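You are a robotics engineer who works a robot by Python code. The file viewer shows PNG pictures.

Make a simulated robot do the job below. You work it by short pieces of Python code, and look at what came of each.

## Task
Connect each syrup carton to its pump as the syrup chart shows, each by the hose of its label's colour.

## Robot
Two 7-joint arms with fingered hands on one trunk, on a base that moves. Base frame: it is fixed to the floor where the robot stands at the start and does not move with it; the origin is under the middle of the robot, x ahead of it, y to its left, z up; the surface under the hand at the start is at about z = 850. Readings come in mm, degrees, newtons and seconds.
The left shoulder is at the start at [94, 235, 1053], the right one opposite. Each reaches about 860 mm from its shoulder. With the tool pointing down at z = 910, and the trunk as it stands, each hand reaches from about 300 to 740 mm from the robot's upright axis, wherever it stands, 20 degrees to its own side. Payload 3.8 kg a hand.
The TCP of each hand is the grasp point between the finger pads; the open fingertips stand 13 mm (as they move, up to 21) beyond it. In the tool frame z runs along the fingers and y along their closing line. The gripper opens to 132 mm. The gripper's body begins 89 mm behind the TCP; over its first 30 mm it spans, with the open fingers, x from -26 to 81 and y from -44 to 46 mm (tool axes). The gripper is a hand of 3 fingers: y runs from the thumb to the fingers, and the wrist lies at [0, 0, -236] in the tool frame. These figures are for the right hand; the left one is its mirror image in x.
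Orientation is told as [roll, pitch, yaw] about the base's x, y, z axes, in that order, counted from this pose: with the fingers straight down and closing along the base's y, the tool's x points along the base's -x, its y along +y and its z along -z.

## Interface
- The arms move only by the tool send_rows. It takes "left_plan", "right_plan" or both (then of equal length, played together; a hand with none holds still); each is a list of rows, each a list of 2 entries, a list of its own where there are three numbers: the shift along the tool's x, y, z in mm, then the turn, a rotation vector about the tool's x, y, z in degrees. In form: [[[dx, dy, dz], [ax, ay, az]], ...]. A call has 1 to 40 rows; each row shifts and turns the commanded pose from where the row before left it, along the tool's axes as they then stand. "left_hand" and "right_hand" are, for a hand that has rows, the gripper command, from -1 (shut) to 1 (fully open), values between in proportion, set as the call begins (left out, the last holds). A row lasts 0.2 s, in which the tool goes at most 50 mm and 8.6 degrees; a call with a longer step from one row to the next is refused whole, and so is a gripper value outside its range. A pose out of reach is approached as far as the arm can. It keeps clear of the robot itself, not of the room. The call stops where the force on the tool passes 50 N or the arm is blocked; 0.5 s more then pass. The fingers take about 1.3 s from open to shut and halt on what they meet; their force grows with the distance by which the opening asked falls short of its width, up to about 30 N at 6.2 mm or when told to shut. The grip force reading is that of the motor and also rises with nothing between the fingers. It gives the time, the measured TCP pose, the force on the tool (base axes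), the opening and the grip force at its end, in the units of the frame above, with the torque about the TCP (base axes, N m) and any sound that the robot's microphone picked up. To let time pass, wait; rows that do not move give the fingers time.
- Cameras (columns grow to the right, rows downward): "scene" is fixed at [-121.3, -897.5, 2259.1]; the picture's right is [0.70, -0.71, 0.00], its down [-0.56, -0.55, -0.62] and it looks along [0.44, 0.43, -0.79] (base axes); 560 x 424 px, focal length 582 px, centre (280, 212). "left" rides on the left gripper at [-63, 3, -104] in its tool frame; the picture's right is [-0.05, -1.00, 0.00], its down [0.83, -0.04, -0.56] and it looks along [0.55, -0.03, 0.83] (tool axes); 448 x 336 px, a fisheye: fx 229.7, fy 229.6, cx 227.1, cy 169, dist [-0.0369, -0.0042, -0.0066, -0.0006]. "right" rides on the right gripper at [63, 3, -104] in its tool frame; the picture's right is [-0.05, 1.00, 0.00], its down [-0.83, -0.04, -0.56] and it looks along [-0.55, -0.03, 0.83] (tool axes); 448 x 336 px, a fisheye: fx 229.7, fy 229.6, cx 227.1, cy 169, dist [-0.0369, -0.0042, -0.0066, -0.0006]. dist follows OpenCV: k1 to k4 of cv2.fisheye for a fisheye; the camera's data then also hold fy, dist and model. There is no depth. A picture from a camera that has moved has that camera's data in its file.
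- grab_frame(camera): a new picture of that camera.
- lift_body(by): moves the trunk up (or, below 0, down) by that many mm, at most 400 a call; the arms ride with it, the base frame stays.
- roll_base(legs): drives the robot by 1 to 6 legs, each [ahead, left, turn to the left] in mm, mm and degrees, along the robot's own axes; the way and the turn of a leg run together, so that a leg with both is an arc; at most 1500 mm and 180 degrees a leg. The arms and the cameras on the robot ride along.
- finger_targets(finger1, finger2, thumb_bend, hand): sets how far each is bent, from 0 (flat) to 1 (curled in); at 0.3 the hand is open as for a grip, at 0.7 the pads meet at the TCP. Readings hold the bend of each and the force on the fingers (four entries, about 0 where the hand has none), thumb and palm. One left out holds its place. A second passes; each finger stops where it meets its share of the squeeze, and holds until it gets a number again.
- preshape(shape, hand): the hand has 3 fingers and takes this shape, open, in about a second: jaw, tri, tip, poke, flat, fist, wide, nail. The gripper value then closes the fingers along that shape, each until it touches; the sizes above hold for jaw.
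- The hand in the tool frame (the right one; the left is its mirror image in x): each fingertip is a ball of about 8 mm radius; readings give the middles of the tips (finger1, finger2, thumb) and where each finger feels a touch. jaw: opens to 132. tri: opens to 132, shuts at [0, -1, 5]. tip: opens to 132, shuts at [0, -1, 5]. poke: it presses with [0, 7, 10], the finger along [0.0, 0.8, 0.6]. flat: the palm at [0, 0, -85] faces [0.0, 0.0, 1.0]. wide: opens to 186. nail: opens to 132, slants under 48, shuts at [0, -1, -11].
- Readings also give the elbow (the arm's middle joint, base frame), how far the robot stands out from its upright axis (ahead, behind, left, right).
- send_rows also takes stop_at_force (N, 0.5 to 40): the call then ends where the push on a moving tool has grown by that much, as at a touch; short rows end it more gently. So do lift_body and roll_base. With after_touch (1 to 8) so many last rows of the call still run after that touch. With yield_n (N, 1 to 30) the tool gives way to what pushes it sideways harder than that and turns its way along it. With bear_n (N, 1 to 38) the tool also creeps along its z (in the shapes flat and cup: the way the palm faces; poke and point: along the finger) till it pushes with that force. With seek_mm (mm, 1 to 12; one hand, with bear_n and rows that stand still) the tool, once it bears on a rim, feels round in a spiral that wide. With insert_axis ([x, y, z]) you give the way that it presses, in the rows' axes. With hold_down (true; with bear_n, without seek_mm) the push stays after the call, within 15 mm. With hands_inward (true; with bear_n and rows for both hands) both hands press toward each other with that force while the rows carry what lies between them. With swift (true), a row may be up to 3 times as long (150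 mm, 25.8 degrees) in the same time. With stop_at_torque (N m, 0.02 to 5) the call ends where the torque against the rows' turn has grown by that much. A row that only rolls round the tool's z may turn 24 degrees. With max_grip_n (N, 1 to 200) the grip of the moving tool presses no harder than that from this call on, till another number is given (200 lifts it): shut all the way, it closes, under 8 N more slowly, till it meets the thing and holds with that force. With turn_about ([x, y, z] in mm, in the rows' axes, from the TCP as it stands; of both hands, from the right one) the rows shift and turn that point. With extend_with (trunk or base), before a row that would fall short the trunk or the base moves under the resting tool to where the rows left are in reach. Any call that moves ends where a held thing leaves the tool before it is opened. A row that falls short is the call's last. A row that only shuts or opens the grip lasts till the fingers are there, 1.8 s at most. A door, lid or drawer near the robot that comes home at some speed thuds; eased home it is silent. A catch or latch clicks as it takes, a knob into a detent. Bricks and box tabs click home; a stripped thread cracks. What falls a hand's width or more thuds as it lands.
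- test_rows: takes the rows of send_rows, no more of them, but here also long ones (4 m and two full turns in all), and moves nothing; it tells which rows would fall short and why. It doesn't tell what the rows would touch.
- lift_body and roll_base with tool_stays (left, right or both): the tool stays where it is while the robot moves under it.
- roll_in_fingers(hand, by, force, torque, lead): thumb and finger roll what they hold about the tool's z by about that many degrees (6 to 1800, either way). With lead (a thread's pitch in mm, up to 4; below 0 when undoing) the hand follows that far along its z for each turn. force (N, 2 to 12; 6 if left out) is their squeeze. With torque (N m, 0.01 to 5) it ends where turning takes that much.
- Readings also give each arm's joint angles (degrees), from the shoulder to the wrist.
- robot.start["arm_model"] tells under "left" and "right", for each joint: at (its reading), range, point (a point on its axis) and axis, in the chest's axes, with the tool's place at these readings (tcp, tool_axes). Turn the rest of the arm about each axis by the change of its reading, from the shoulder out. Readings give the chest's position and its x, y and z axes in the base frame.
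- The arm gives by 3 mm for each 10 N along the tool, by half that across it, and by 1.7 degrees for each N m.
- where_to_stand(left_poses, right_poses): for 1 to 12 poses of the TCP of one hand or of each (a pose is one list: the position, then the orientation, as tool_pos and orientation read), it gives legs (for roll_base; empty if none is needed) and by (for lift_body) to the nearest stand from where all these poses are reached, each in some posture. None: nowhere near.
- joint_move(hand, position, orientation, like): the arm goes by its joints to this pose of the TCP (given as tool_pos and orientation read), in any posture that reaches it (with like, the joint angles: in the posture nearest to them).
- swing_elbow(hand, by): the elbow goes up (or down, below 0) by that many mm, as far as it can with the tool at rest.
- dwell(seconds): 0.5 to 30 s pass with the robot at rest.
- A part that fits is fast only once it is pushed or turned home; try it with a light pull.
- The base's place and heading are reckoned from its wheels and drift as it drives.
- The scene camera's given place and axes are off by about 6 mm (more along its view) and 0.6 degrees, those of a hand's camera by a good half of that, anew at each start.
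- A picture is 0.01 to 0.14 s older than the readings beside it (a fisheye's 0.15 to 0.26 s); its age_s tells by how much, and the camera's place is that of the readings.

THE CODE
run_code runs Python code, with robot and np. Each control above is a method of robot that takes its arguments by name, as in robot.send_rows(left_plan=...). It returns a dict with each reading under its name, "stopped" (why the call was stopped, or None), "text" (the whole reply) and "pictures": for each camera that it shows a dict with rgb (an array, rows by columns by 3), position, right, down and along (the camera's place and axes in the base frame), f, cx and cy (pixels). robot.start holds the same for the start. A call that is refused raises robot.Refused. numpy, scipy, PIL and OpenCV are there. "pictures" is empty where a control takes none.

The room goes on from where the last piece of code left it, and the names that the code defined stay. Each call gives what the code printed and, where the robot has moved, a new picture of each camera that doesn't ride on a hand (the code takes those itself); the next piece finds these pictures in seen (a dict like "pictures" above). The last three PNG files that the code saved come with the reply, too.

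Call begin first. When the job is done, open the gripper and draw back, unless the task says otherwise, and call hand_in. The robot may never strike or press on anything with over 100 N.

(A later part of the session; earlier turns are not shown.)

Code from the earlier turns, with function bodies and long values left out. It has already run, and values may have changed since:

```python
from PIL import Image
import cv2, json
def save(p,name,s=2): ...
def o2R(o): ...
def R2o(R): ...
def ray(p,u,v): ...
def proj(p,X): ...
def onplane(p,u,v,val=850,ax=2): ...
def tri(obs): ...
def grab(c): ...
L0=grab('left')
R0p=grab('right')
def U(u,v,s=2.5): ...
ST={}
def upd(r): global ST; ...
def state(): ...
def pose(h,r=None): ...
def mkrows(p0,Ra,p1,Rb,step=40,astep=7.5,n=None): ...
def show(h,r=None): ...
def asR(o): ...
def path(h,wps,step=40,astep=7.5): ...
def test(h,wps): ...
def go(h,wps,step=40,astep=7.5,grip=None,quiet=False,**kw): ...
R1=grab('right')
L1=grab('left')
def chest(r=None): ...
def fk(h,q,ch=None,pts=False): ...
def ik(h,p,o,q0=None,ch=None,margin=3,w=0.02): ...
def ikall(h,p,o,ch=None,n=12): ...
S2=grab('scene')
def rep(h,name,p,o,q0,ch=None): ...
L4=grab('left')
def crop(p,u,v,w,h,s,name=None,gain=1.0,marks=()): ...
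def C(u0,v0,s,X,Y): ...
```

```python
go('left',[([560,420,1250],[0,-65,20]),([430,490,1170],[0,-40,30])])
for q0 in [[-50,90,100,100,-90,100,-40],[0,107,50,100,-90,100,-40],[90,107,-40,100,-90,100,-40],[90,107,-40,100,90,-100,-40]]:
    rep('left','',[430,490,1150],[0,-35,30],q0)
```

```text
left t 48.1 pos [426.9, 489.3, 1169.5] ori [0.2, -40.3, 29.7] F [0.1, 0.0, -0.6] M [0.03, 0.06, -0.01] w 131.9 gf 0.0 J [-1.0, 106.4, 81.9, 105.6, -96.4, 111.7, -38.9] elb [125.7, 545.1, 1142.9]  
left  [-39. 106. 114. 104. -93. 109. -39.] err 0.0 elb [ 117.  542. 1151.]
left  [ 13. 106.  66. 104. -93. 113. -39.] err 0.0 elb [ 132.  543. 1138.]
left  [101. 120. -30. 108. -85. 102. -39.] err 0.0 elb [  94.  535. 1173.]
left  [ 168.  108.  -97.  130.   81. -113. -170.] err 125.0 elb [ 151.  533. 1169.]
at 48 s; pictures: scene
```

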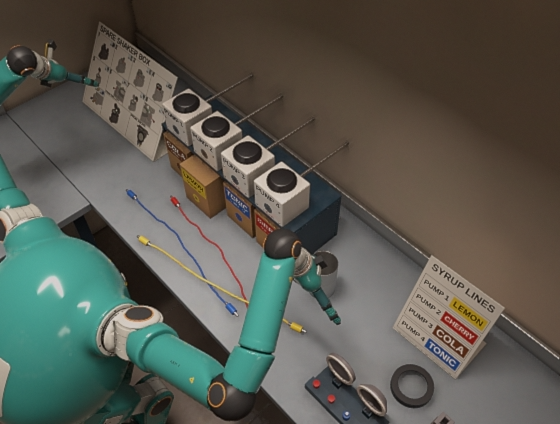

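```python
upd(robot.joint_move(hand='left',position=[430,490,1150],orientation=[0,-35,30],like=[101,120,-30,108,-85,102,-39]));show('left')
go('left',[([440,330,1120],[0,-35,0])])
go('right',[([430,-350,1080],[0,-25,-20]),([420,-200,1040],[0,-20,0])])
for sh in ['tip','tri','nail','jaw']:
    upd(robot.preshape(shape=sh,hand='right'))
    print(sh,ST['right_fingertips'],ST['right_bend'],ST['right_grip_width'])
    upd(robot.send_rows(right_plan=[[[0,0,0],[0,0,0]]]*3,right_hand=-0.7))
    print('   ',ST['right_fingertips'],ST['right_bend'],ST['right_grip_width'])
    upd(robot.send_rows(right_plan=[[[0,0,0],[0,0,0]]]*3,right_hand=-0.4))
    print('   ',ST['right_fingertips'],ST['right_bend'],ST['right_grip_width'])
```

```text
left t 52.0 pos [429.5, 490.2, 1150.3] ori [-0.1, -35.4, 30.3] F [-0.1, 0.5, -0.4] M [0.02, 0.01, 0.04] w 131.9 gf 0.0 J [96.1, 121.1, -26.8, 108.2, -83.5, 100.1, -39.1] elb [85.2, 529.7, 1178.6]  
left t 53.4 pos [441.1, 331.1, 1122.2] ori [0.2, -34.5, -0.3] F [1.0, -0.1, 0.7] M [-0.01, 0.02, -0.02] w 131.9 gf 0.0 J [99.4, 106.5, -20.1, 121.6, -76.3, 98.5, -40.8] elb [161.9, 535.8, 1154.4]  
right t 55.5 pos [421.7, -199.7, 1041.6] ori [0.1, -20.1, -0.4] F [-0.1, -0.5, 1.6] M [0.0, 0.04, 0.03] w 132.1 gf 0.0 J [122.4, 81.9, -47.9, 128.6, 105.6, -104.7, -11.4] elb [288.9, -476.2, 1156.7]  
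tip [[12.4, 74.0, 5.4], [-11.3, 74.0, 4.9], [-0.3, -75.2, 4.0]] [0.3, 0.3, 0.3] 132.1
    [[12.3, 18.3, 4.5], [-11.7, 18.2, 5.4], [0.0, -19.1, 4.0]] [0.64, 0.64, 0.64] 20.4
    [[11.8, 27.8, 5.2], [-13.0, 28.3, 5.0], [0.0, -28.2, 3.9]] [0.58, 0.58, 0.58] 39.8
tri [[12.3, 72.0, 6.2], [-12.6, 72.7, 5.9], [-0.3, -71.2, 4.7]] [0.31, 0.31, 0.33] 122.2
    [[12.7, 18.0, 4.8], [-12.5, 18.8, 5.9], [0.0, -19.4, 3.4]] [0.64, 0.64, 0.64] 18.9
    [[12.1, 28.3, 5.5], [-11.7, 28.0, 4.3], [0.3, -27.5, 4.8]] [0.58, 0.58, 0.59] 37.5
nail [[11.6, 72.4, 5.1], [-11.6, 72.5, 5.5], [0.3, -73.2, 4.6]] [0.31, 0.31, 0.32] 131.3
    [[11.8, 18.5, -11.1], [-11.5, 17.9, -9.8], [-0.1, -18.6, -11.8]] [0.7, 0.7, 0.54] 19.7
    [[12.3, 28.4, -11.2], [-11.9, 28.2, -10.7], [-0.1, -28.9, -12.3]] [0.62, 0.62, 0.44] 38.4
jaw [[12.7, 73.1, 4.9], [-12.0, 73.5, 4.8], [0.2, -72.4, 4.9]] [0.31, 0.31, 0.32] 126.0
    [[12.4, 17.5, 5.4], [-12.3, 17.8, 5.2], [-0.3, -19.6, 4.3]] [0.65, 0.64, 0.64] 20.5
    [[12.2, 28.2, 4.3], [-12.1, 28.5, 4.8], [-0.6, -29.2, 3.6]] [0.58, 0.58, 0.58] 40.6
at 76 s; pictures: scene
```

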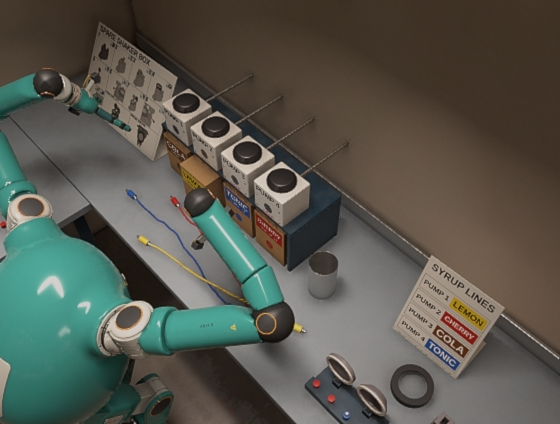

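```python
test('right',[([420,-120,960],[0,-10,85])])
test('left',[([420,200,1050],[0,-50,-45]),([420,80,1000],[0,-80,-85])])
```

```text
every row is in reach
right fingertips at the last pose, as now bent (base frame): [[390.0, -128.0, 953.0], [392.0, -104.0, 957.0], [448.0, -121.0, 956.0]]
every row is in reach
left fingertips at the last pose, as now bent (base frame): [[493.0, 79.0, 1008.0], [492.0, 83.0, 985.0], [344.0, 69.0, 997.0]]
at 76 s; pictures: scene
```

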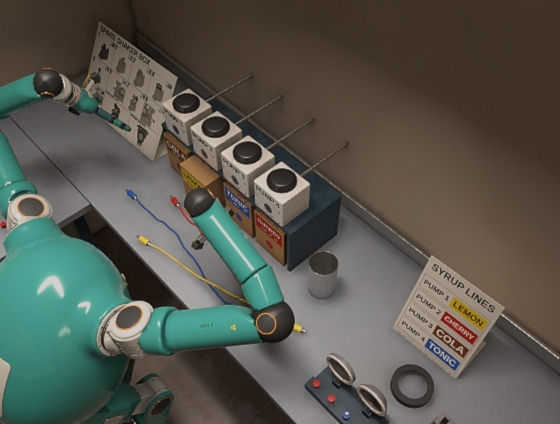

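```python
go('right',[([390,-120,950],[0,-10,85])])
go('left',[([400,200,1060],[0,-50,-45]),([385,60,1020],[0,-90,-85])])
L5=grab('left');R7=grab('right');save(L5,'left.png',2.5);save(R7['rgb'][::-1,::-1],'right.png',2.5)
```

```text
right t 78.9 pos [391.4, -119.9, 949.1] ori [0.1, -9.6, 85.4] F [0.0, 0.4, 0.5] M [0.03, 0.0, 0.01] w 40.4 gf 0.0 J [106.5, 68.3, -45.2, 126.9, 108.3, -98.0, -88.8] elb [343.2, -438.9, 1084.3]  
left t 82.8 pos [395.6, 160.4, 1046.9] ori [-4.4, -60.8, -52.1] F [-0.5, 0.3, 1.2] M [-0.01, 0.01, 0.04] w 131.9 gf 0.2 J [52.9, 63.8, 28.5, 143.2, -80.3, 82.5, -72.6] elb [230.6, 506.8, 924.3] STOP stopped in row 11 (left hand): the arm was blocked (forearm on something outside); the commanded pose is now the measured one
at 83 s; pictures: scene, left.png, right.png
```

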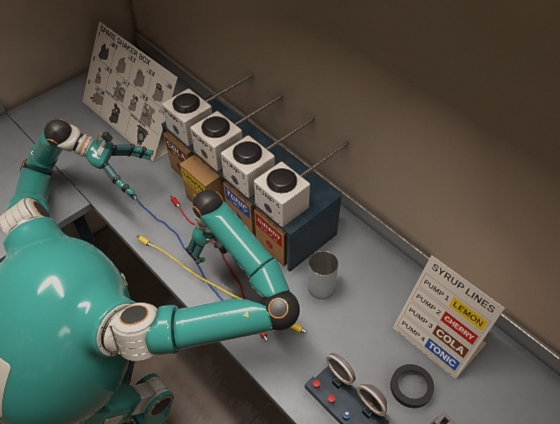

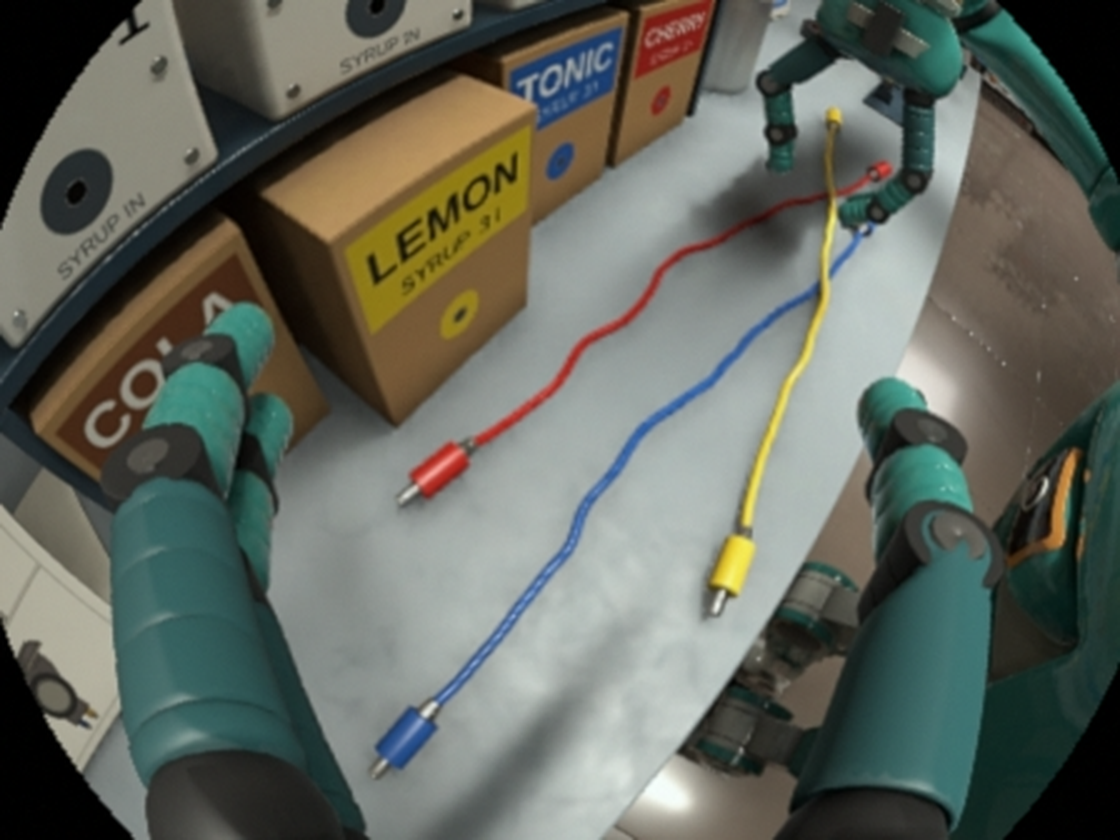

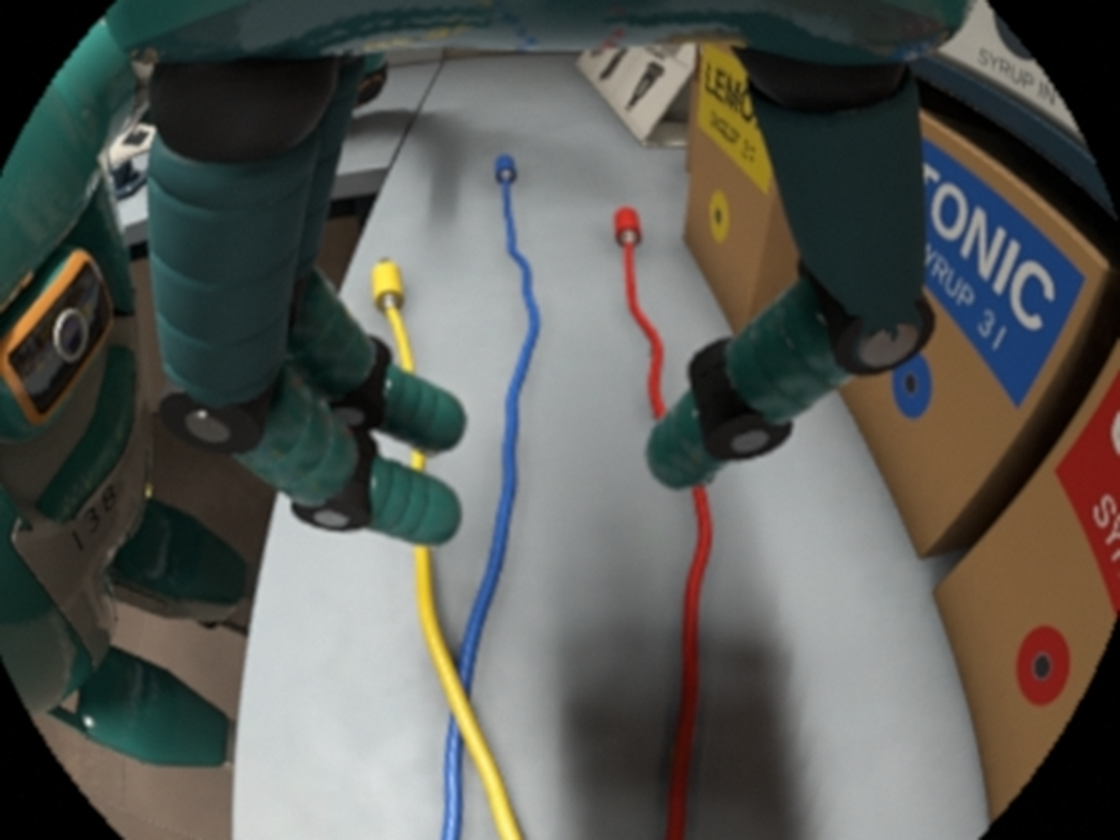

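```python
upd(robot.swing_elbow(hand='left',by=180));show('left')
print(ST['text'])
crop(L5,350,55,160,110,7,'c1.png',1.4)
```

```text
left t 85.2 pos [395.4, 160.3, 1047.1] ori [-4.3, -60.7, -52.0] F [0.5, -0.2, 0.2] M [0.01, 0.01, 0.01] w 131.9 gf 0.2 J [-13.4, 97.4, 68.3, 140.0, -63.2, 39.3, -89.3] elb [97.8, 558.7, 1096.8]  
time_s: 85.2
left_tool_pos: [395.4, 160.3, 1047.1]
left_orientation: [-4.3, -60.7, -52.0]
left_wrist_force: [0.5, -0.2, 0.2]
left_moment: [0.01, 0.01, 0.01]
left_grip_width: 131.9
left_finger_force: 0.2
left_shape: jaw
left_bend: [0.3, 0.3, 0.3]
left_finger forces: [0.1, 0.1, 0.0, 0.1, 0.0, 0.0]
left_fingertips: [[-11.6, 74.4, 4.0], [11.8, 74.0, 5.7], [-0.1, -74.6, 4.1]]
left_joint angles: [-13.4, 97.4, 68.3, 140.0, -63.2, 39.3, -89.3]
left_elbow: [97.8, 558.7, 1096.8]
right_tool_pos: [391.2, -120.1, 949.6]
right_orientation: [0.0, -9.7, 85.4]
right_wrist_force: [-0.4, -0.6, -1.3]
right_moment: [0.0, -0.04, -0.02]
right_grip_width: 40.4
right_finger_force: 0.1
right_shape: jaw
right_bend: [0.58, 0.58, 0.58]
right_finger forces: [0.0, 0.0, 0.0, 0.0, 0.0, 0.0]
right_fingertips: [[12.2, 28.2, 4.3], [-12.1, 28.5, 4.8], [-0.6, -29.2, 3.6]]
right_joint angles: [107.7, 68.9, -45.9, 126.9, 108.8, -97.5, -88.8]
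right_elbow: [343.2, -439.7, 1088.6]
trunk travel left (down, up): [-350.0, 131.0]
robot x, y, heading: [1.3, -1.4, -0.2]
stands out: [475.0, 280.0, 630.0, 511.0]
chest position: [46.7, -0.9, 1049.5]
chest axes: [[0.8735, 0.0, -0.4869], [0.0, 1.0, 0.0], [0.4869, -0.0001, 0.8735]]
stops so far: 1
crop origin 270 0 scale 7
at 85 s; pictures: scene, c1.png
```

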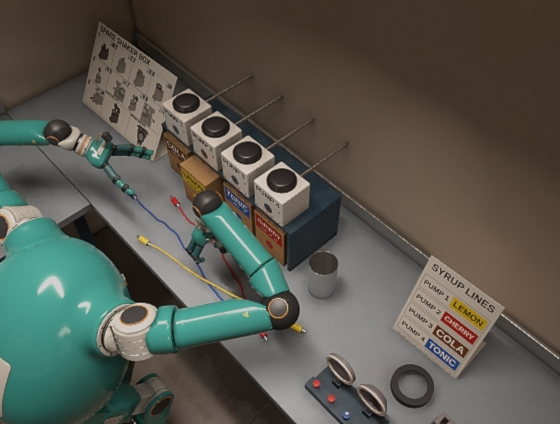

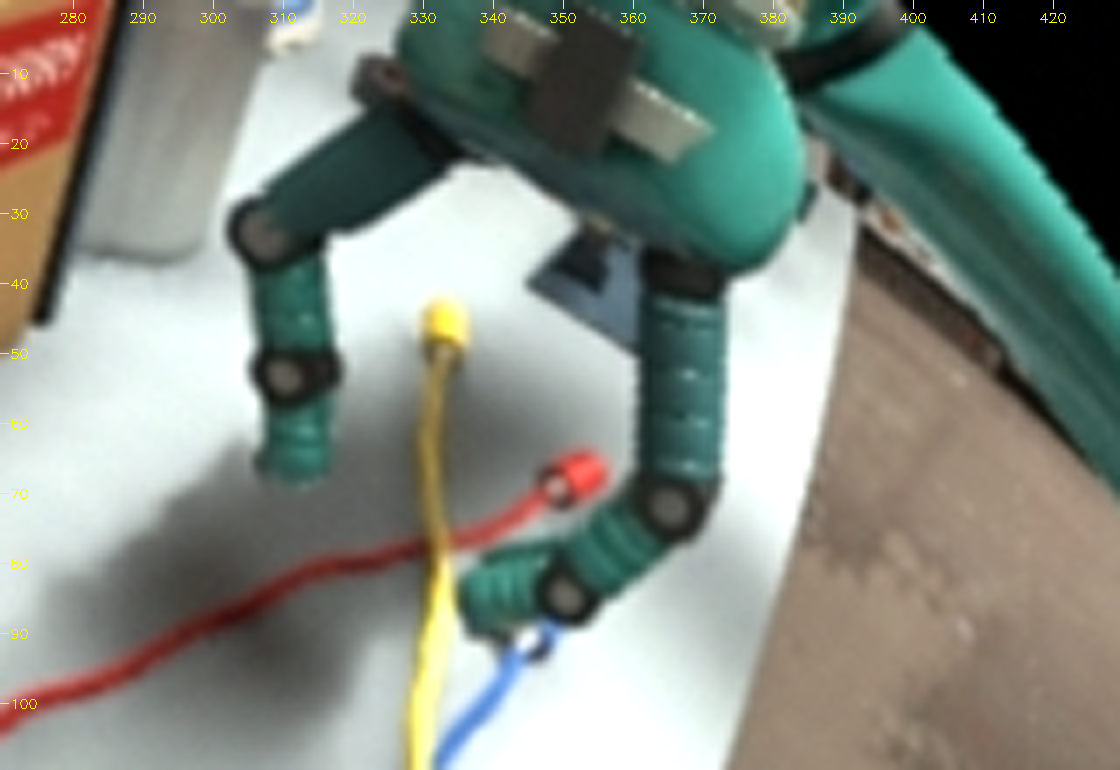

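```python
def UF(u,v): 
    a,b=U(u,v);return (447-a,335-b)
pR,RR=pose('right')
def intool(p,uv,x,h='right',ps=None):
    P,R=ps or pose(h);o,d=ray(p,*uv);o=R.T@(o-P);d=R.T@d;return o+d*(x-o[0])/d[0]
for n,uv,x in [('f mid joint',(207,423),23),('f dist joint',(333,518),21),('f tip',(425,512),12),('f outer',(160,380),12),('f base outer',(150,100),12),('t mid',(888,345),11),('t dist',(750,440),9),('t tip',(680,455),0),('t outer',(932,320),0)]:
    print(n,intool(R7,UF(*uv),x))
print('badge',tri([(L5,*U(1040,492)),(R7,*UF(70,335)),(L0,*U(800,708))]))
for uv in [(235,800),(250,580),(380,190)]: print('edge',onplane(R7,*UF(*uv),848))
for uv in [(620,830),(820,550),(900,360),(975,120)]: print('edge',onplane(L5,*U(*uv),848))
print('pump1',tri([(L5,*U(76,191)),(S2,*U(443,323))]),'pump2',tri([(L5,*U(376,6)),(L1,*U(1014,58)),(R1,*U(1025,528))]))
print('lemon',tri([(L5,*U(460,315)),(R7,*UF(719,215)),(R1,*U(990,260)),(L1,*U(839,289))]))
print('tonic',tri([(L5,*U(561,161)),(R7,*UF(911,385)),(R1,*U(786,287)),(R0p,*U(815,550))]))
print('cherry',tri([(L5,*U(661,100)),(R7,*UF(1042,666)),(R1,*U(561,284)),(R0p,*U(560,560))]))
print('blueL',tri([(L5,*U(407,738)),(L0,*U(282,280)),(L1,*U(482,491))]))
print('redL',tri([(L5,*U(440,470)),(L0,*U(562,97)),(L1,*U(712,361))]))
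print('yelL',tri([(L5,*U(733,565)),(L0,*U(650,447)),(L1,*U(785,639))]))
```

```text
f mid joint [ 23.   48.8 -47.6]
f dist joint [ 21.   41.9 -12.3]
f tip [12.  28.4  5.3]
f outer [ 12.   64.4 -44.5]
f base outer [ 12.   41.8 -89.2]
t mid [ 11.  -52.5 -43.8]
t dist [  9.  -36.7 -13.2]
t tip [  0.  -28.    7.3]
t outer [  0.  -72.5 -38.6]
badge (array([176.2, -16.3, 939.3]), [6.0, 7.0, 1.3])
edge [ 268.  -185.6  848. ]
edge [267.9 -91.3 848. ]
edge [291.  272.3 848. ]
edge [278.6 248.7 848. ]
edge [266.1  48.  848. ]
edge [ 263.4 -135.2  848. ]
edge [ 220.9 -857.3  848. ]
pump1 (array([ 558.6,  200.6, 1064.8]), [9.6, 9.6]) pump2 (array([ 561.5,   64.6, 1065.9]), [3.1, 4.6, 6.2])
lemon (array([513.1,  76.4, 898.1]), [1.7, 2.2, 2.9, 1.9])
tonic (array([549.8, -69.7, 899.5]), [3.2, 1.1, 2.6, 1.7])
cherry (array([ 540.9, -202.9,  902. ]), [3.9, 2.3, 3.0, 1.2])
blueL (array([397.9, 269.5, 859.6]), [1.4, 2.1, 1.9])
redL (array([476.5, 143.4, 857.5]), [1.8, 1.9, 2.7])
yelL (array([313.4,  91.6, 859.6]), [1.4, 1.3, 2.4])
at 85 s; pictures: none, as the robot has not moved
```

```python
def gos(h,wps,chunk=3,zmin=1000,step=40,astep=7.5,**kw):
    rows=path(h,wps,step,astep)
    while rows:
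        r=upd(robot.send_rows(**{h+'_plan':rows[:chunk]},**kw));rows=rows[chunk:]
        if r['stopped']:break
        if r[h+'_elbow'][2]<zmin:
            print('elbow low',r[h+'_elbow']);
            upd(robot.swing_elbow(hand=h,by=80))
            if ST[h+'_elbow'][2]<zmin: print('abort');break
    show(h);return ST
gos('left',[([400,330,1130],[0,-40,0])])
for q0 in [[0,107,50,100,-90,100,-40],[90,107,-40,100,-90,100,-40]]:
    rep('left','',[400,330,1130],[0,-40,0],q0)
```

```text
left t 88.3 pos [397.5, 329.6, 1130.6] ori [-0.2, -39.8, 0.2] F [0.2, 0.7, 0.1] M [-0.04, 0.02, 0.02] w 131.9 gf 0.1 J [-7.3, 106.4, 91.5, 124.9, -76.6, 98.3, -38.0] elb [120.9, 542.8, 1140.1]  
left  [ 17. 106.  69. 125. -76. 100. -38.] err 0.0 elb [ 130.  544. 1138.]
left  [109. 121. -29. 130. -70.  88. -41.] err 0.0 elb [  82.  535. 1171.]
at 88 s; pictures: scene
```

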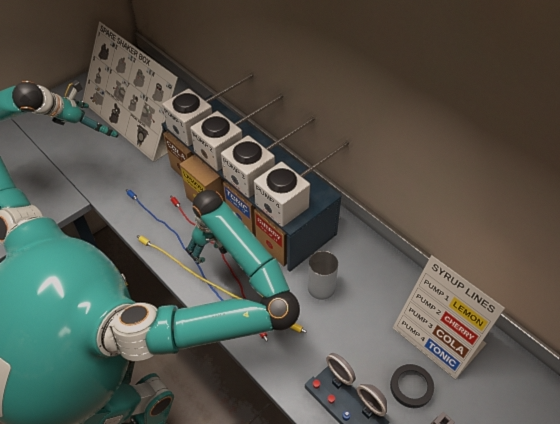

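```python
upd(robot.joint_move(hand='left',position=[400,330,1130],orientation=[0,-40,0],like=[109,121,-29,130,-70,88,-41]));show('left')
gos('right',[([400,-200,1020],[0,-15,45]),([410,-330,1080],[0,-25,0])])
upd(robot.roll_base(legs=[[0,-230,0],[45,0,0],[0,0,15]]));print(ST['text'])
```

```text
left t 92.8 pos [398.8, 329.8, 1129.9] ori [0.1, -40.1, 0.2] F [-0.2, 0.4, -0.4] M [0.0, -0.03, 0.03] w 131.9 gf 0.0 J [107.3, 121.3, -27.6, 130.4, -69.7, 87.5, -41.0] elb [79.3, 535.0, 1173.4]  
right t 97.6 pos [407.9, -331.6, 1077.7] ori [0.2, -25.1, 0.2] F [-0.1, 0.5, 0.2] M [-0.01, -0.03, 0.05] w 40.4 gf 0.0 J [106.1, 112.2, -33.6, 125.8, 111.4, -96.2, -40.9] elb [132.4, -537.5, 1162.3]  
time_s: 101.8
left_tool_pos: [341.0, 186.9, 1130.7]
left_orientation: [0.1, -40.1, 15.9]
left_wrist_force: [-0.1, 1.4, -1.0]
left_moment: [-0.02, -0.01, 0.03]
left_grip_width: 131.9
left_finger_force: 0.1
left_shape: jaw
left_bend: [0.3, 0.3, 0.3]
left_finger forces: [0.0, 0.0, 0.0, 0.0, 0.0, 0.1]
left_fingertips: [[-11.6, 74.4, 4.0], [11.8, 74.0, 5.7], [-0.1, -74.6, 4.1]]
left_joint angles: [107.2, 121.2, -27.5, 130.3, -69.7, 87.6, -41.2]
left_elbow: [-22.3, 298.2, 1171.8]
right_tool_pos: [530.0, -447.0, 1079.6]
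right_orientation: [0.2, -25.1, 16.1]
right_wrist_force: [-0.6, -0.3, -0.5]
right_moment: [0.05, 0.0, -0.04]
right_grip_width: 40.4
right_finger_force: 0.1
right_shape: jaw
right_bend: [0.58, 0.58, 0.58]
right_finger forces: [0.1, 0.0, 0.0, 0.0, 0.0, 0.1]
right_fingertips: [[12.2, 28.2, 4.3], [-12.1, 28.5, 4.8], [-0.6, -29.2, 3.6]]
right_joint angles: [106.2, 112.0, -33.5, 125.7, 111.4, -96.4, -40.9]
right_elbow: [320.6, -721.9, 1160.3]
trunk travel left (down, up): [-351.0, 130.0]
robot x, y, heading: [46.5, -238.7, 16.1]
stands out: [432.0, 280.0, 611.0, 610.0]
chest position: [92.0, -227.3, 1050.5]
chest axes: [[0.8414, 0.2392, -0.4845], [-0.2734, 0.9619, 0.0], [0.4661, 0.1325, 0.8748]]
stops so far: 1
at 102 s; pictures: scene
```

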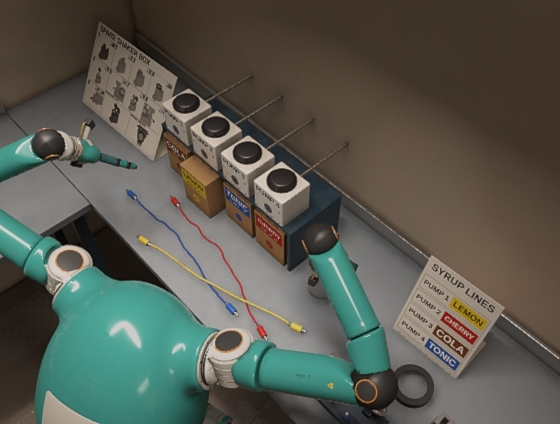

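```python
gos('right',[([600,-470,1090],[0,-15,50]),([680,-450,1050],[0,-10,87])])
R8=grab('right');save(R8['rgb'][::-1,::-1],'right.png',2.5)
```

```text
right t 105.5 pos [678.2, -447.7, 1050.0] ori [0.1, -10.3, 87.1] F [0.4, -0.2, 0.2] M [-0.03, 0.0, 0.03] w 40.4 gf 0.0 J [117.9, 83.8, -56.1, 74.7, 105.0, -111.1, -135.9] elb [450.0, -625.9, 1138.6]
at 106 s; pictures: scene, right.png
```

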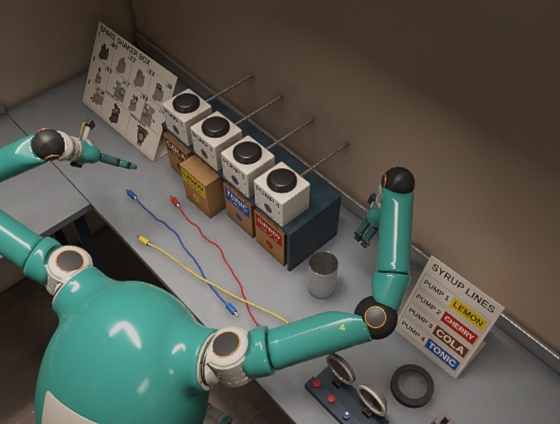

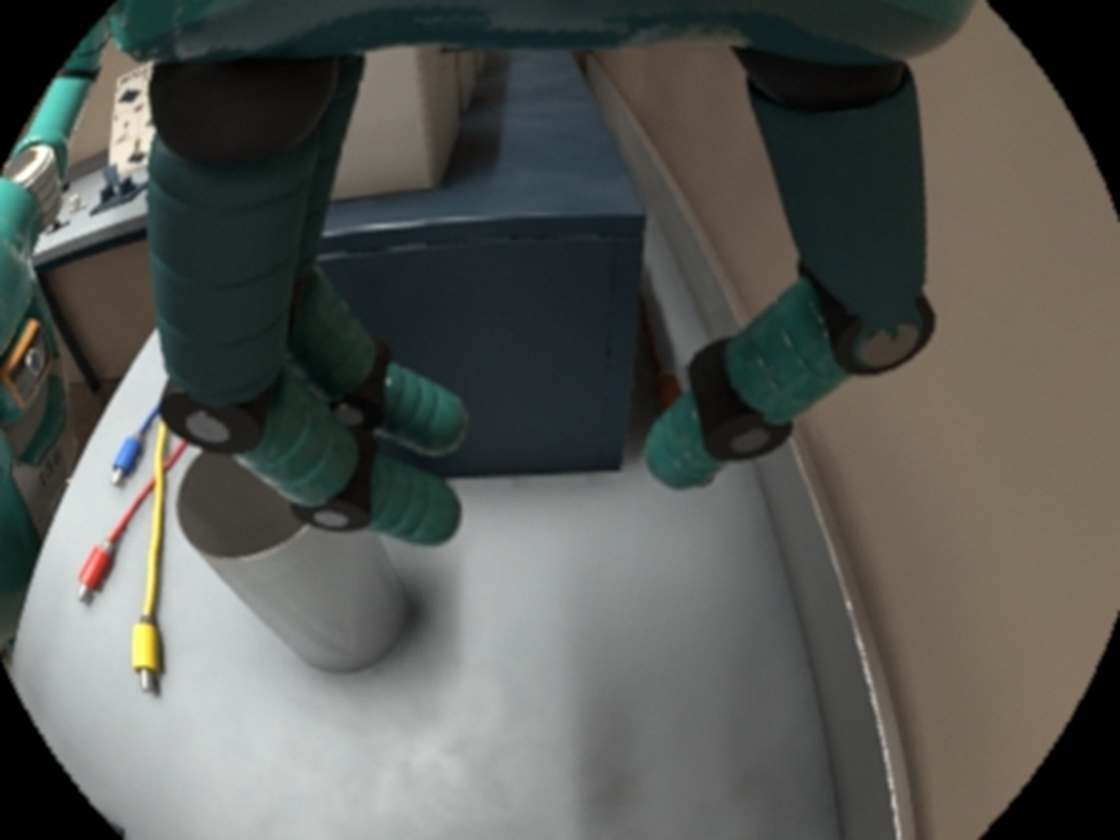

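```python
print('corner',onplane(R8,*UF(620,470),849),'backsplash base',onplane(R8,*UF(790,590),849),onplane(R8,*UF(832,830),849),'plug',onplane(R8,*UF(667,388),859))
print('yelR',onplane(R8,*UF(146,648),859),'redR',onplane(R8,*UF(96,568),859),'blueR',onplane(R8,*UF(127,453),859))
gos('right',[([735,-400,950],[0,-12,87])])
R9=grab('right');save(R9['rgb'][::-1,::-1],'right.png',2.5)
```

```text
corner [ 735.3 -301.1  849. ] backsplash base [ 821.1 -404.9  849. ] [ 808.  -554.2  849. ] plug [ 781.1 -238.7  859. ]
yelR [ 428.3 -425.9  859. ] redR [ 358.5 -370.3  859. ] blueR [ 346.3 -260.3  859. ]
right t 107.3 pos [734.7, -403.1, 948.9] ori [-0.2, -11.4, 87.1] F [-0.6, 0.2, -0.3] M [-0.01, -0.03, 0.01] w 40.4 gf 0.1 J [108.5, 74.7, -57.3, 68.5, 99.6, -98.7, -139.3] elb [484.2, -593.3, 1094.8]
at 107 s; pictures: scene, right.png
```

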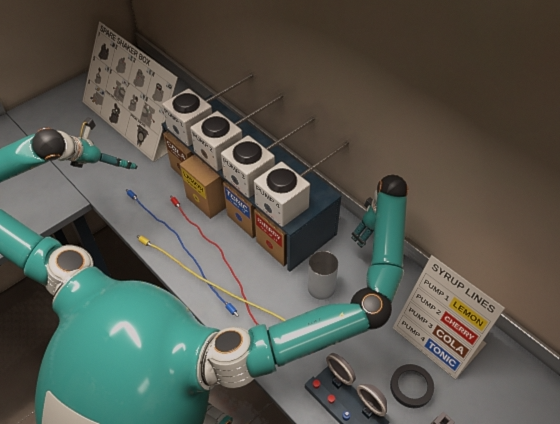

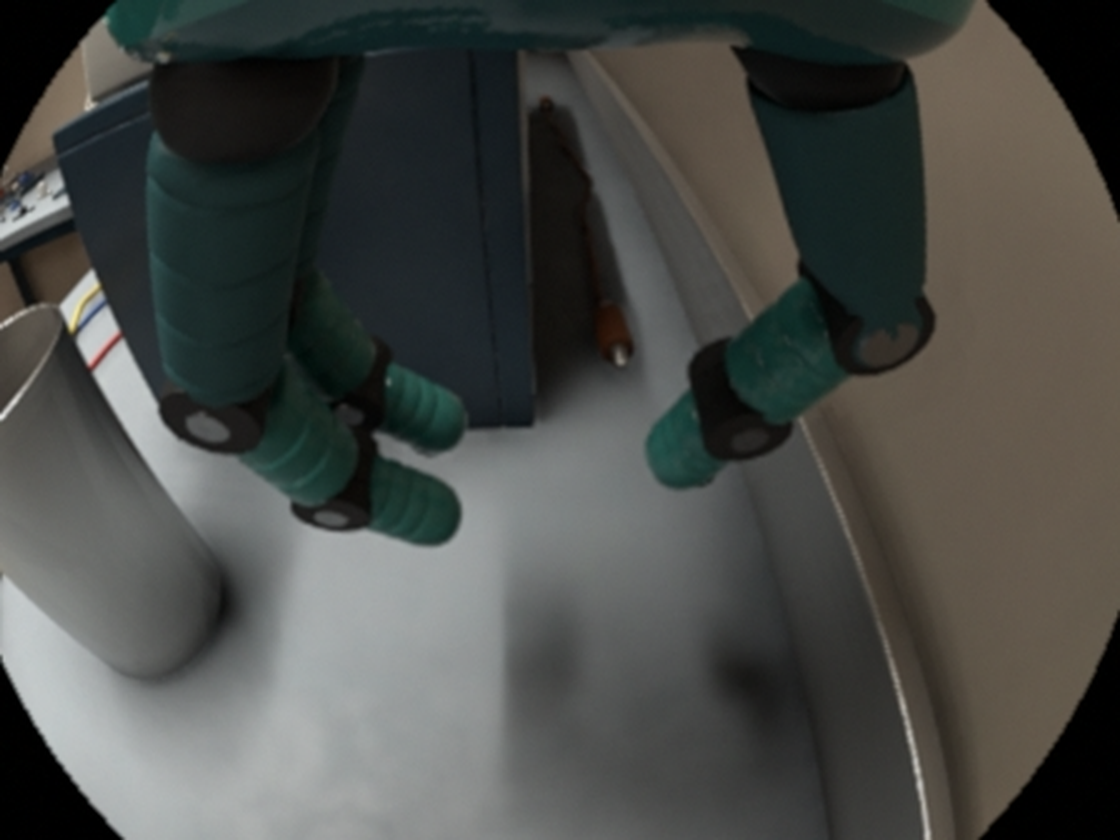

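```python
def flip(p): 
    q=dict(p);q['rgb']=p['rgb'][::-1,::-1].copy()
    q['right']=-np.array(p['right']);q['down']=-np.array(p['down']);q['cx']=447-p['cx'];q['cy']=335-p['cy'];return q
F9=flip(R9);F8=flip(R8)
crop(F9,250,120,110,120,8,'c1.png',2.0)
print('corner',onplane(F9,*U(535,427),849),tri([(F9,*U(535,427)),(F8,*U(620,470))]))
print('top corner',onplane(F8,*U(645,215),735,0))
print('plug',onplane(F9,*U(613,333),859),'tip',onplane(F9,*U(621,360),859),'rear',onplane(F9,*U(608,312),859),tri([(F9,*U(613,333)),(F8,*U(667,388))]))
for uv in [(592,190),(585,225),(597,290),(546,103)]:print('hose',onplane(F9,*U(*uv),853))
for uv in [(700,345),(660,240),(760,520),(820,800)]:print('bs base',onplane(F9,*U(*uv),849))
for uv in [(700,225),(835,490),(922,800)]:print('bs top',onplane(F9,*U(*uv),900),onplane(F9,*U(*uv),910))
```

```text
crop origin 195 60 scale 8
corner [ 737.7 -302.5  849. ] (array([ 738.1, -292.3,  838. ]), [0.4, 0.4])
top corner [ 735.  -298.1 1026.9]
plug [ 783.2 -248.6  859. ] tip [ 783.  -271.1  859. ] rear [ 784.1 -229.1  859. ] (array([ 793.3, -206.5,  827.4]), [0.3, 0.3])
hose [806.9 -37.  853. ]
hose [ 790.3 -105.9  853. ]
hose [ 783.7 -196.7  853. ]
hose [800.2 297.9 853. ]
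bs base [ 832.6 -250.1  849. ]
bs base [ 842.3 -125.5  849. ]
bs base [ 825.4 -366.3  849. ]
bs base [ 815.6 -485.   849. ]
bs top [ 840.  -204.3  900. ] [ 831.8 -224.8  910. ]
bs top [ 829.6 -391.6  900. ] [ 822.2 -398.4  910. ]
bs top [ 821.5 -497.6  900. ] [ 814.7 -496.7  910. ]
at 107 s; pictures: c1.png
```

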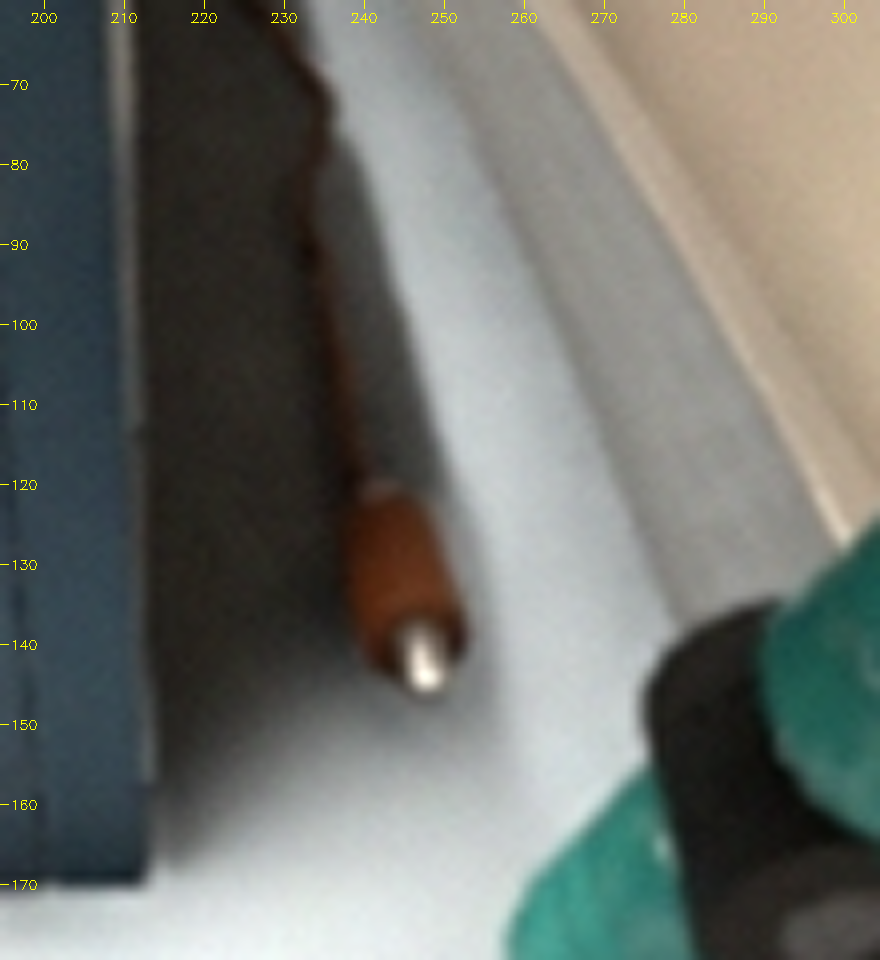

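```python
gos('right',[([670,-460,1040],[0,-12,87])])
ims=[]
def tips(): print(ST['right_fingertips'],ST['right_bend'],ST['stopped'])
upd(robot.finger_targets(finger1=0.3,finger2=0.3,hand='right'));tips()
upd(robot.finger_targets(thumb_bend=1.0,hand='right'));tips();ims.append(flip(grab('right'))['rgb'])
upd(robot.finger_targets(thumb_bend=0.85,hand='right'));tips();ims.append(flip(grab('right'))['rgb'])
for sh in ['poke','flat']:
    upd(robot.preshape(shape=sh,hand='right'));tips();ims.append(flip(grab('right'))['rgb'])
save(np.vstack([np.hstack(ims[:2]),np.hstack(ims[2:])]),'c1.png',1.4)
```

```text
right t 109.1 pos [668.3, -458.4, 1040.9] ori [0.0, -12.2, 87.0] F [1.0, 0.3, 0.2] M [-0.02, 0.02, 0.0] w 40.4 gf 0.1 J [114.1, 87.7, -53.9, 78.4, 107.6, -108.7, -136.0] elb [438.9, -645.0, 1135.1]  
[[11.9, 65.0, 7.3], [-12.1, 64.9, 6.8], [-0.6, -29.2, 3.6]] [0.36, 0.35, 0.58] None
[[12.3, 74.1, 5.4], [-11.8, 73.9, 5.4], [0.6, 28.1, -33.1]] [0.3, 0.3, 1.0] None
[[12.3, 74.1, 5.4], [-11.8, 73.9, 5.4], [0.1, 15.4, -13.6]] [0.3, 0.3, 0.84] None
[[11.2, 14.1, -19.3], [-11.5, 14.0, -19.5], [0.0, 29.1, -12.5]] [0.74, 0.74, 1.0] None
[[12.0, 11.2, 13.9], [-12.5, 10.1, 14.1], [-1.0, 20.0, 3.0]] [0.64, 0.64, 0.16] None
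at 115 s; pictures: scene, c1.png
```

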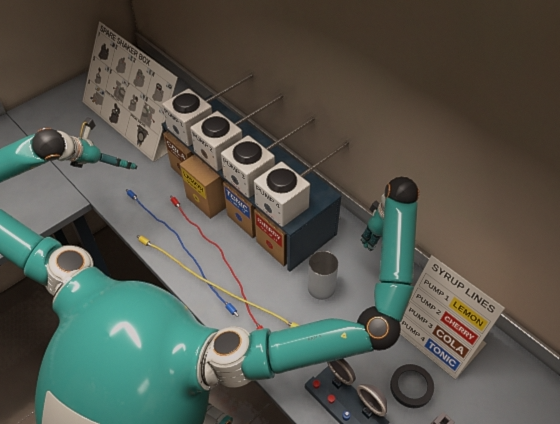

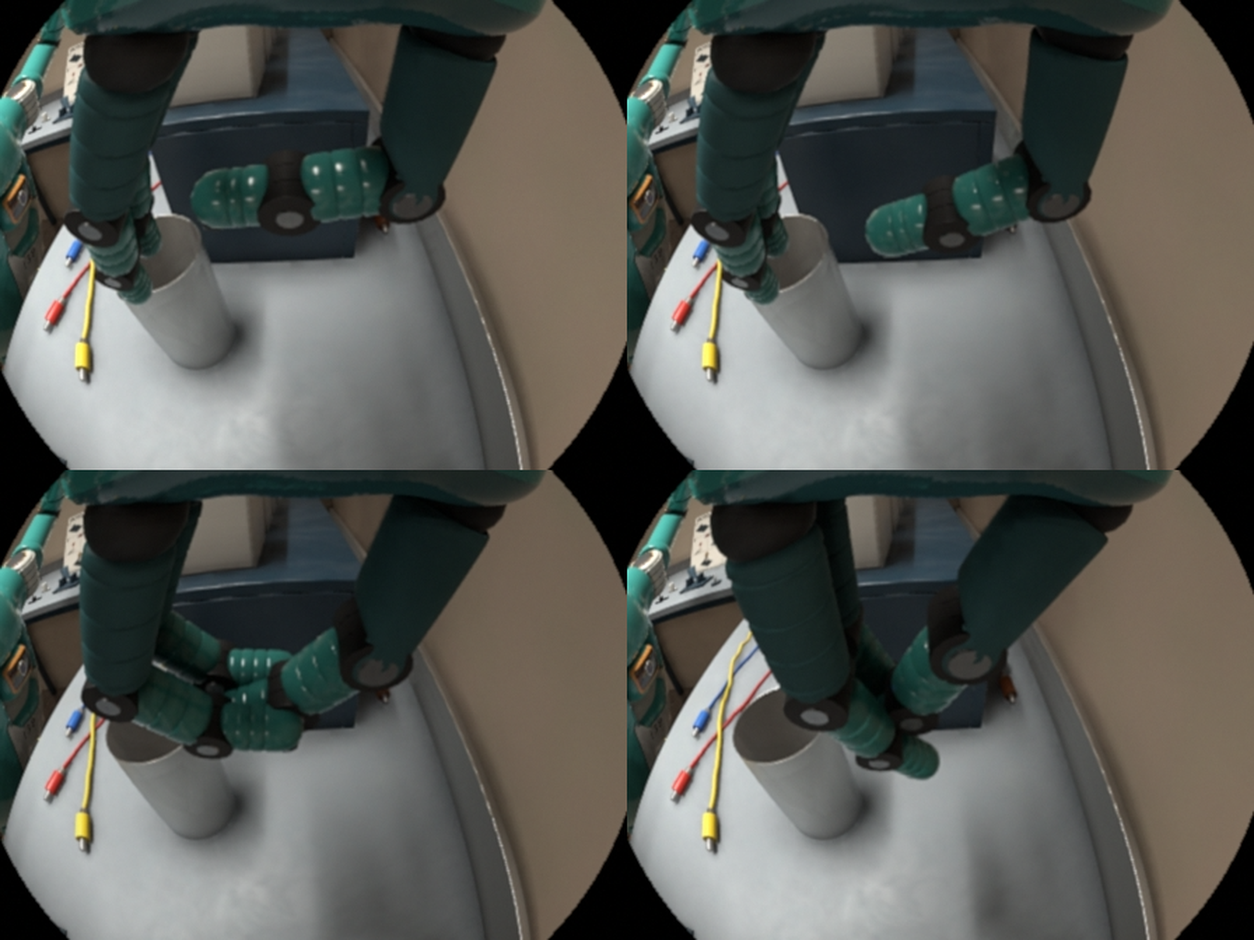

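```python
upd(robot.preshape(shape='jaw',hand='right'))
upd(robot.finger_targets(finger1=0.3,finger2=0.3,thumb_bend=1.0,hand='right'));tips()
od=[15,-3,-3];Rd=o2R(od)
def tcp_for(tip,R=Rd,off=(0,74,5.4)): return np.array(tip,float)-R@np.array(off)
print(tcp_for([783,-246,872]))
wp=[([700,-450,1010],[8,-8,40]),(tcp_for([745,-370,950]),od)]
test('right',wp+[(tcp_for([778,-330,910]),od),(tcp_for([783,-246,872]),od)])
gos('right',wp)
R10=grab('right');F10=flip(R10);save(F10,'right.png',2.5)
```

```text
[[11.5, 73.9, 5.0], [-12.1, 74.6, 4.9], [0.6, 17.6, -12.4]] [0.3, 0.3, 0.8] None
[ 779.9 -318.8  858.1]
every row is in reach
right fingertips at the last pose, as now bent (base frame): [[775.0, -247.0, 871.0], [799.0, -248.0, 873.0], [784.0, -306.0, 874.0]]
right t 122.2 pos [744.2, -443.6, 934.6] ori [15.1, -2.9, -3.5] F [-0.1, -0.3, -0.1] M [-0.02, 0.0, 0.02] w 48.1 gf 0.1 J [105.3, 81.1, -60.1, 69.3, 104.2, -91.2, -55.6] elb [461.6, -622.4, 1098.4]
at 122 s; pictures: scene, right.png
```

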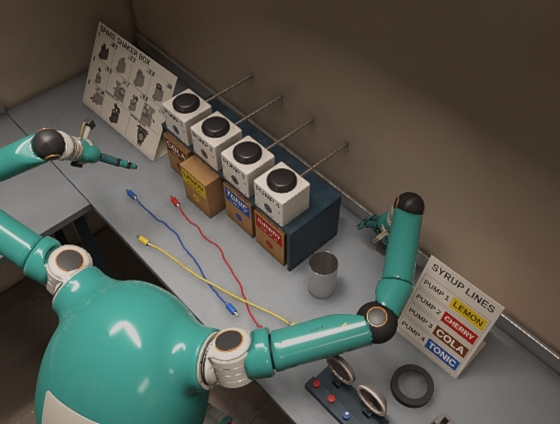

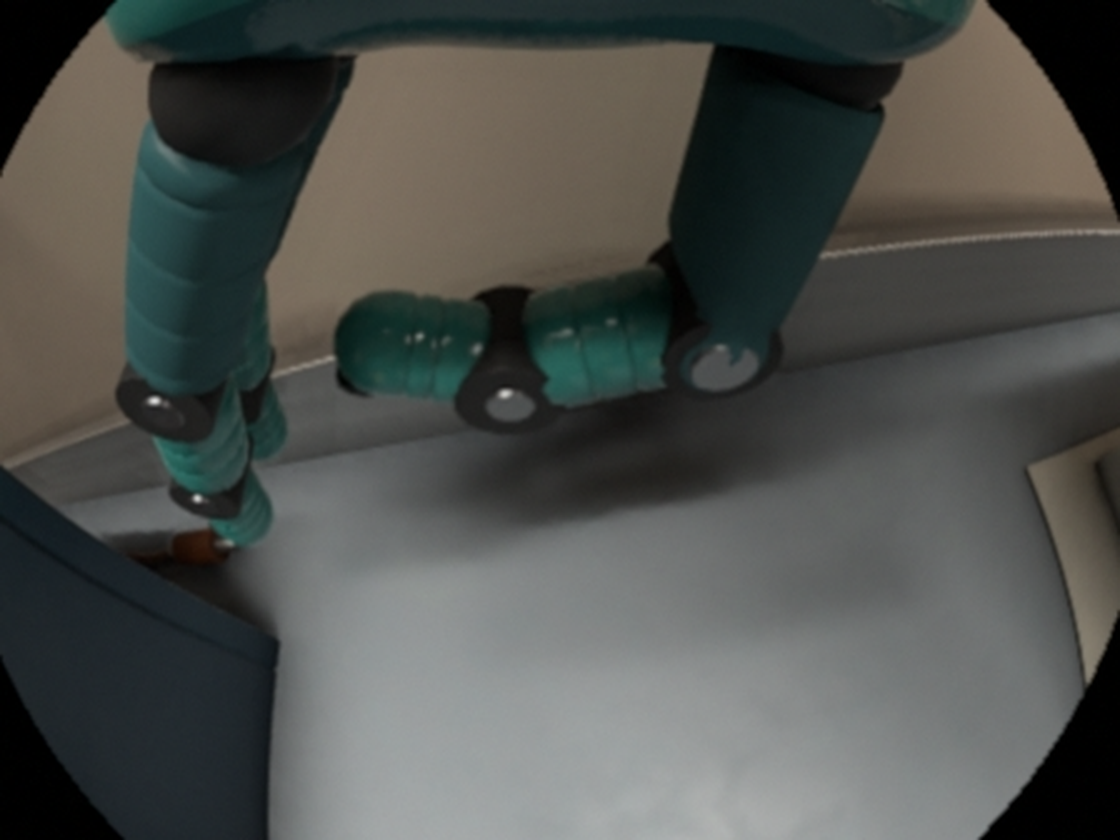

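```python
tips()
print('plug',tri([(F9,*U(613,333)),(F10,*U(198,548))]),onplane(F10,*U(198,548),859))
print('corner',tri([(F9,*U(535,427)),(F10,*U(279,643)),(F8,*U(620,470))]))
print('chart base corner',onplane(F10,*U(1028,467),850),'bs',onplane(F10,*U(400,442),849),onplane(F10,*U(900,355),849))
def wtips(h='right'):
    P,R=pose(h);return np.array([P+R@np.array(t) for t in ST[h+'_fingertips']])
gos('right',[(tcp_for([779,-325,900]),od)],stop_at_force=6)
print(wtips())
R11=grab('right');F11=flip(R11);save(F11,'right.png',2.5)
```

```text
[[11.5, 73.9, 5.0], [-12.1, 74.6, 4.9], [-0.2, 27.3, -35.8]] [0.3, 0.3, 1.0] None
plug (array([ 785.2, -240. ,  852.4]), [0.1, 0.1]) [ 781.1 -248.4  859. ]
corner (array([ 738.1, -291.6,  837.3]), [0.4, 0.1, 0.4])
chart base corner [ 736.9 -610.8  850. ] bs [ 822.3 -358.8  849. ] [ 804.2 -578.   849. ]
right t 125.6 pos [776.7, -398.2, 888.9] ori [15.1, -2.8, -2.8] F [-0.1, 0.4, -1.5] M [-0.02, 0.0, -0.01] w 48.1 gf 0.1 J [104.6, 70.7, -61.3, 60.0, 100.1, -87.6, -57.4] elb [489.6, -580.3, 1073.0]  
[[ 768.1 -325.   902.7]
 [ 791.6 -325.5  904.2]
 [ 775.7 -381.1  930.5]]
at 126 s; pictures: scene, right.png
```

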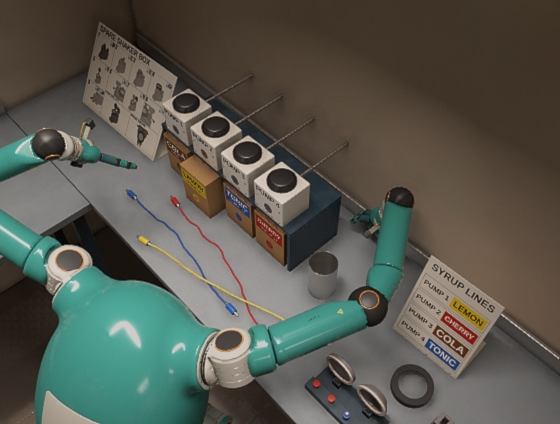

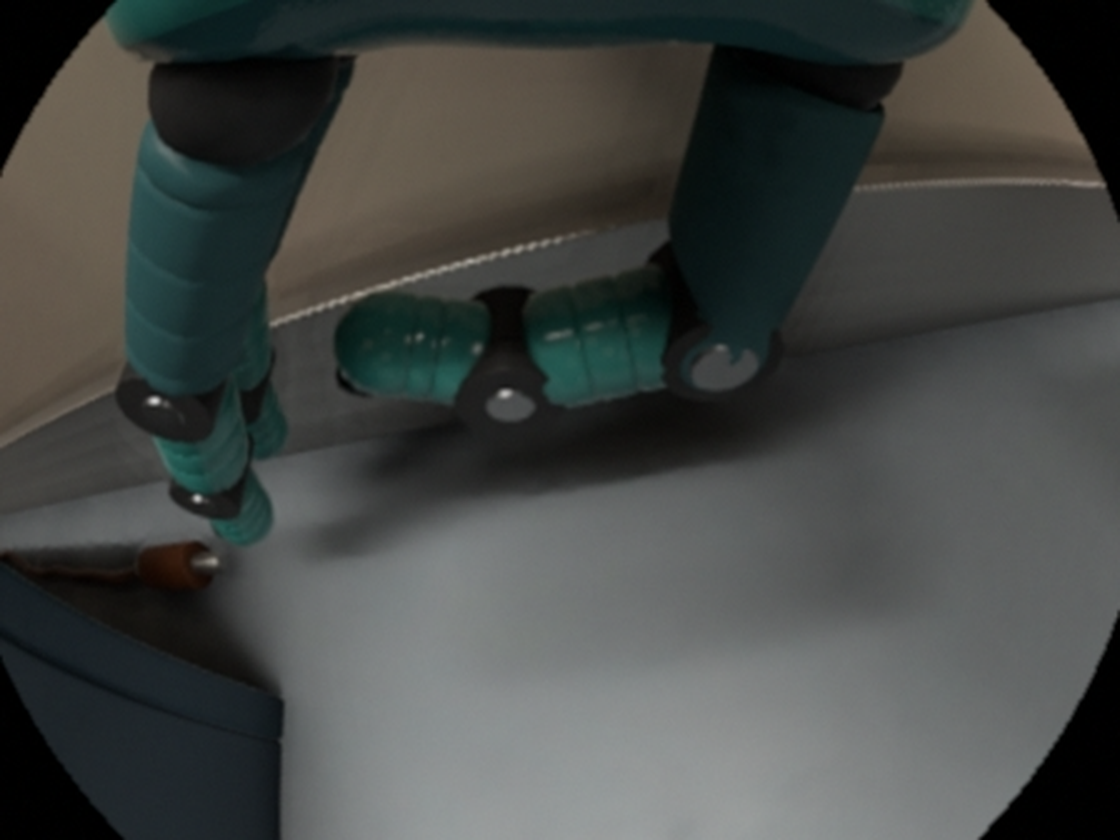

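```python
print(tri([(F9,*U(613,333)),(F10,*U(198,548)),(F11,*U(173,565))]))
gos('right',[(tcp_for([783,-246,890]),od)],stop_at_force=4,step=20)
print(wtips())
R12=grab('right');F12=flip(R12);save(F12,'right.png',2.5)
```

```text
(array([ 785.1, -236.3,  850.4]), [1.0, 1.8, 2.8])
right t 129.8 pos [780.5, -317.6, 873.9] ori [14.7, -3.3, -2.9] F [-0.3, 0.2, -0.6] M [0.0, 0.03, -0.02] w 48.1 gf 0.1 J [108.2, 62.3, -64.6, 59.1, 97.9, -84.8, -50.3] elb [509.7, -533.9, 1065.4]  
[[ 771.9 -244.3  887.1]
 [ 795.5 -244.9  888.8]
 [ 779.2 -300.2  915.4]]
at 130 s; pictures: scene, right.png
```

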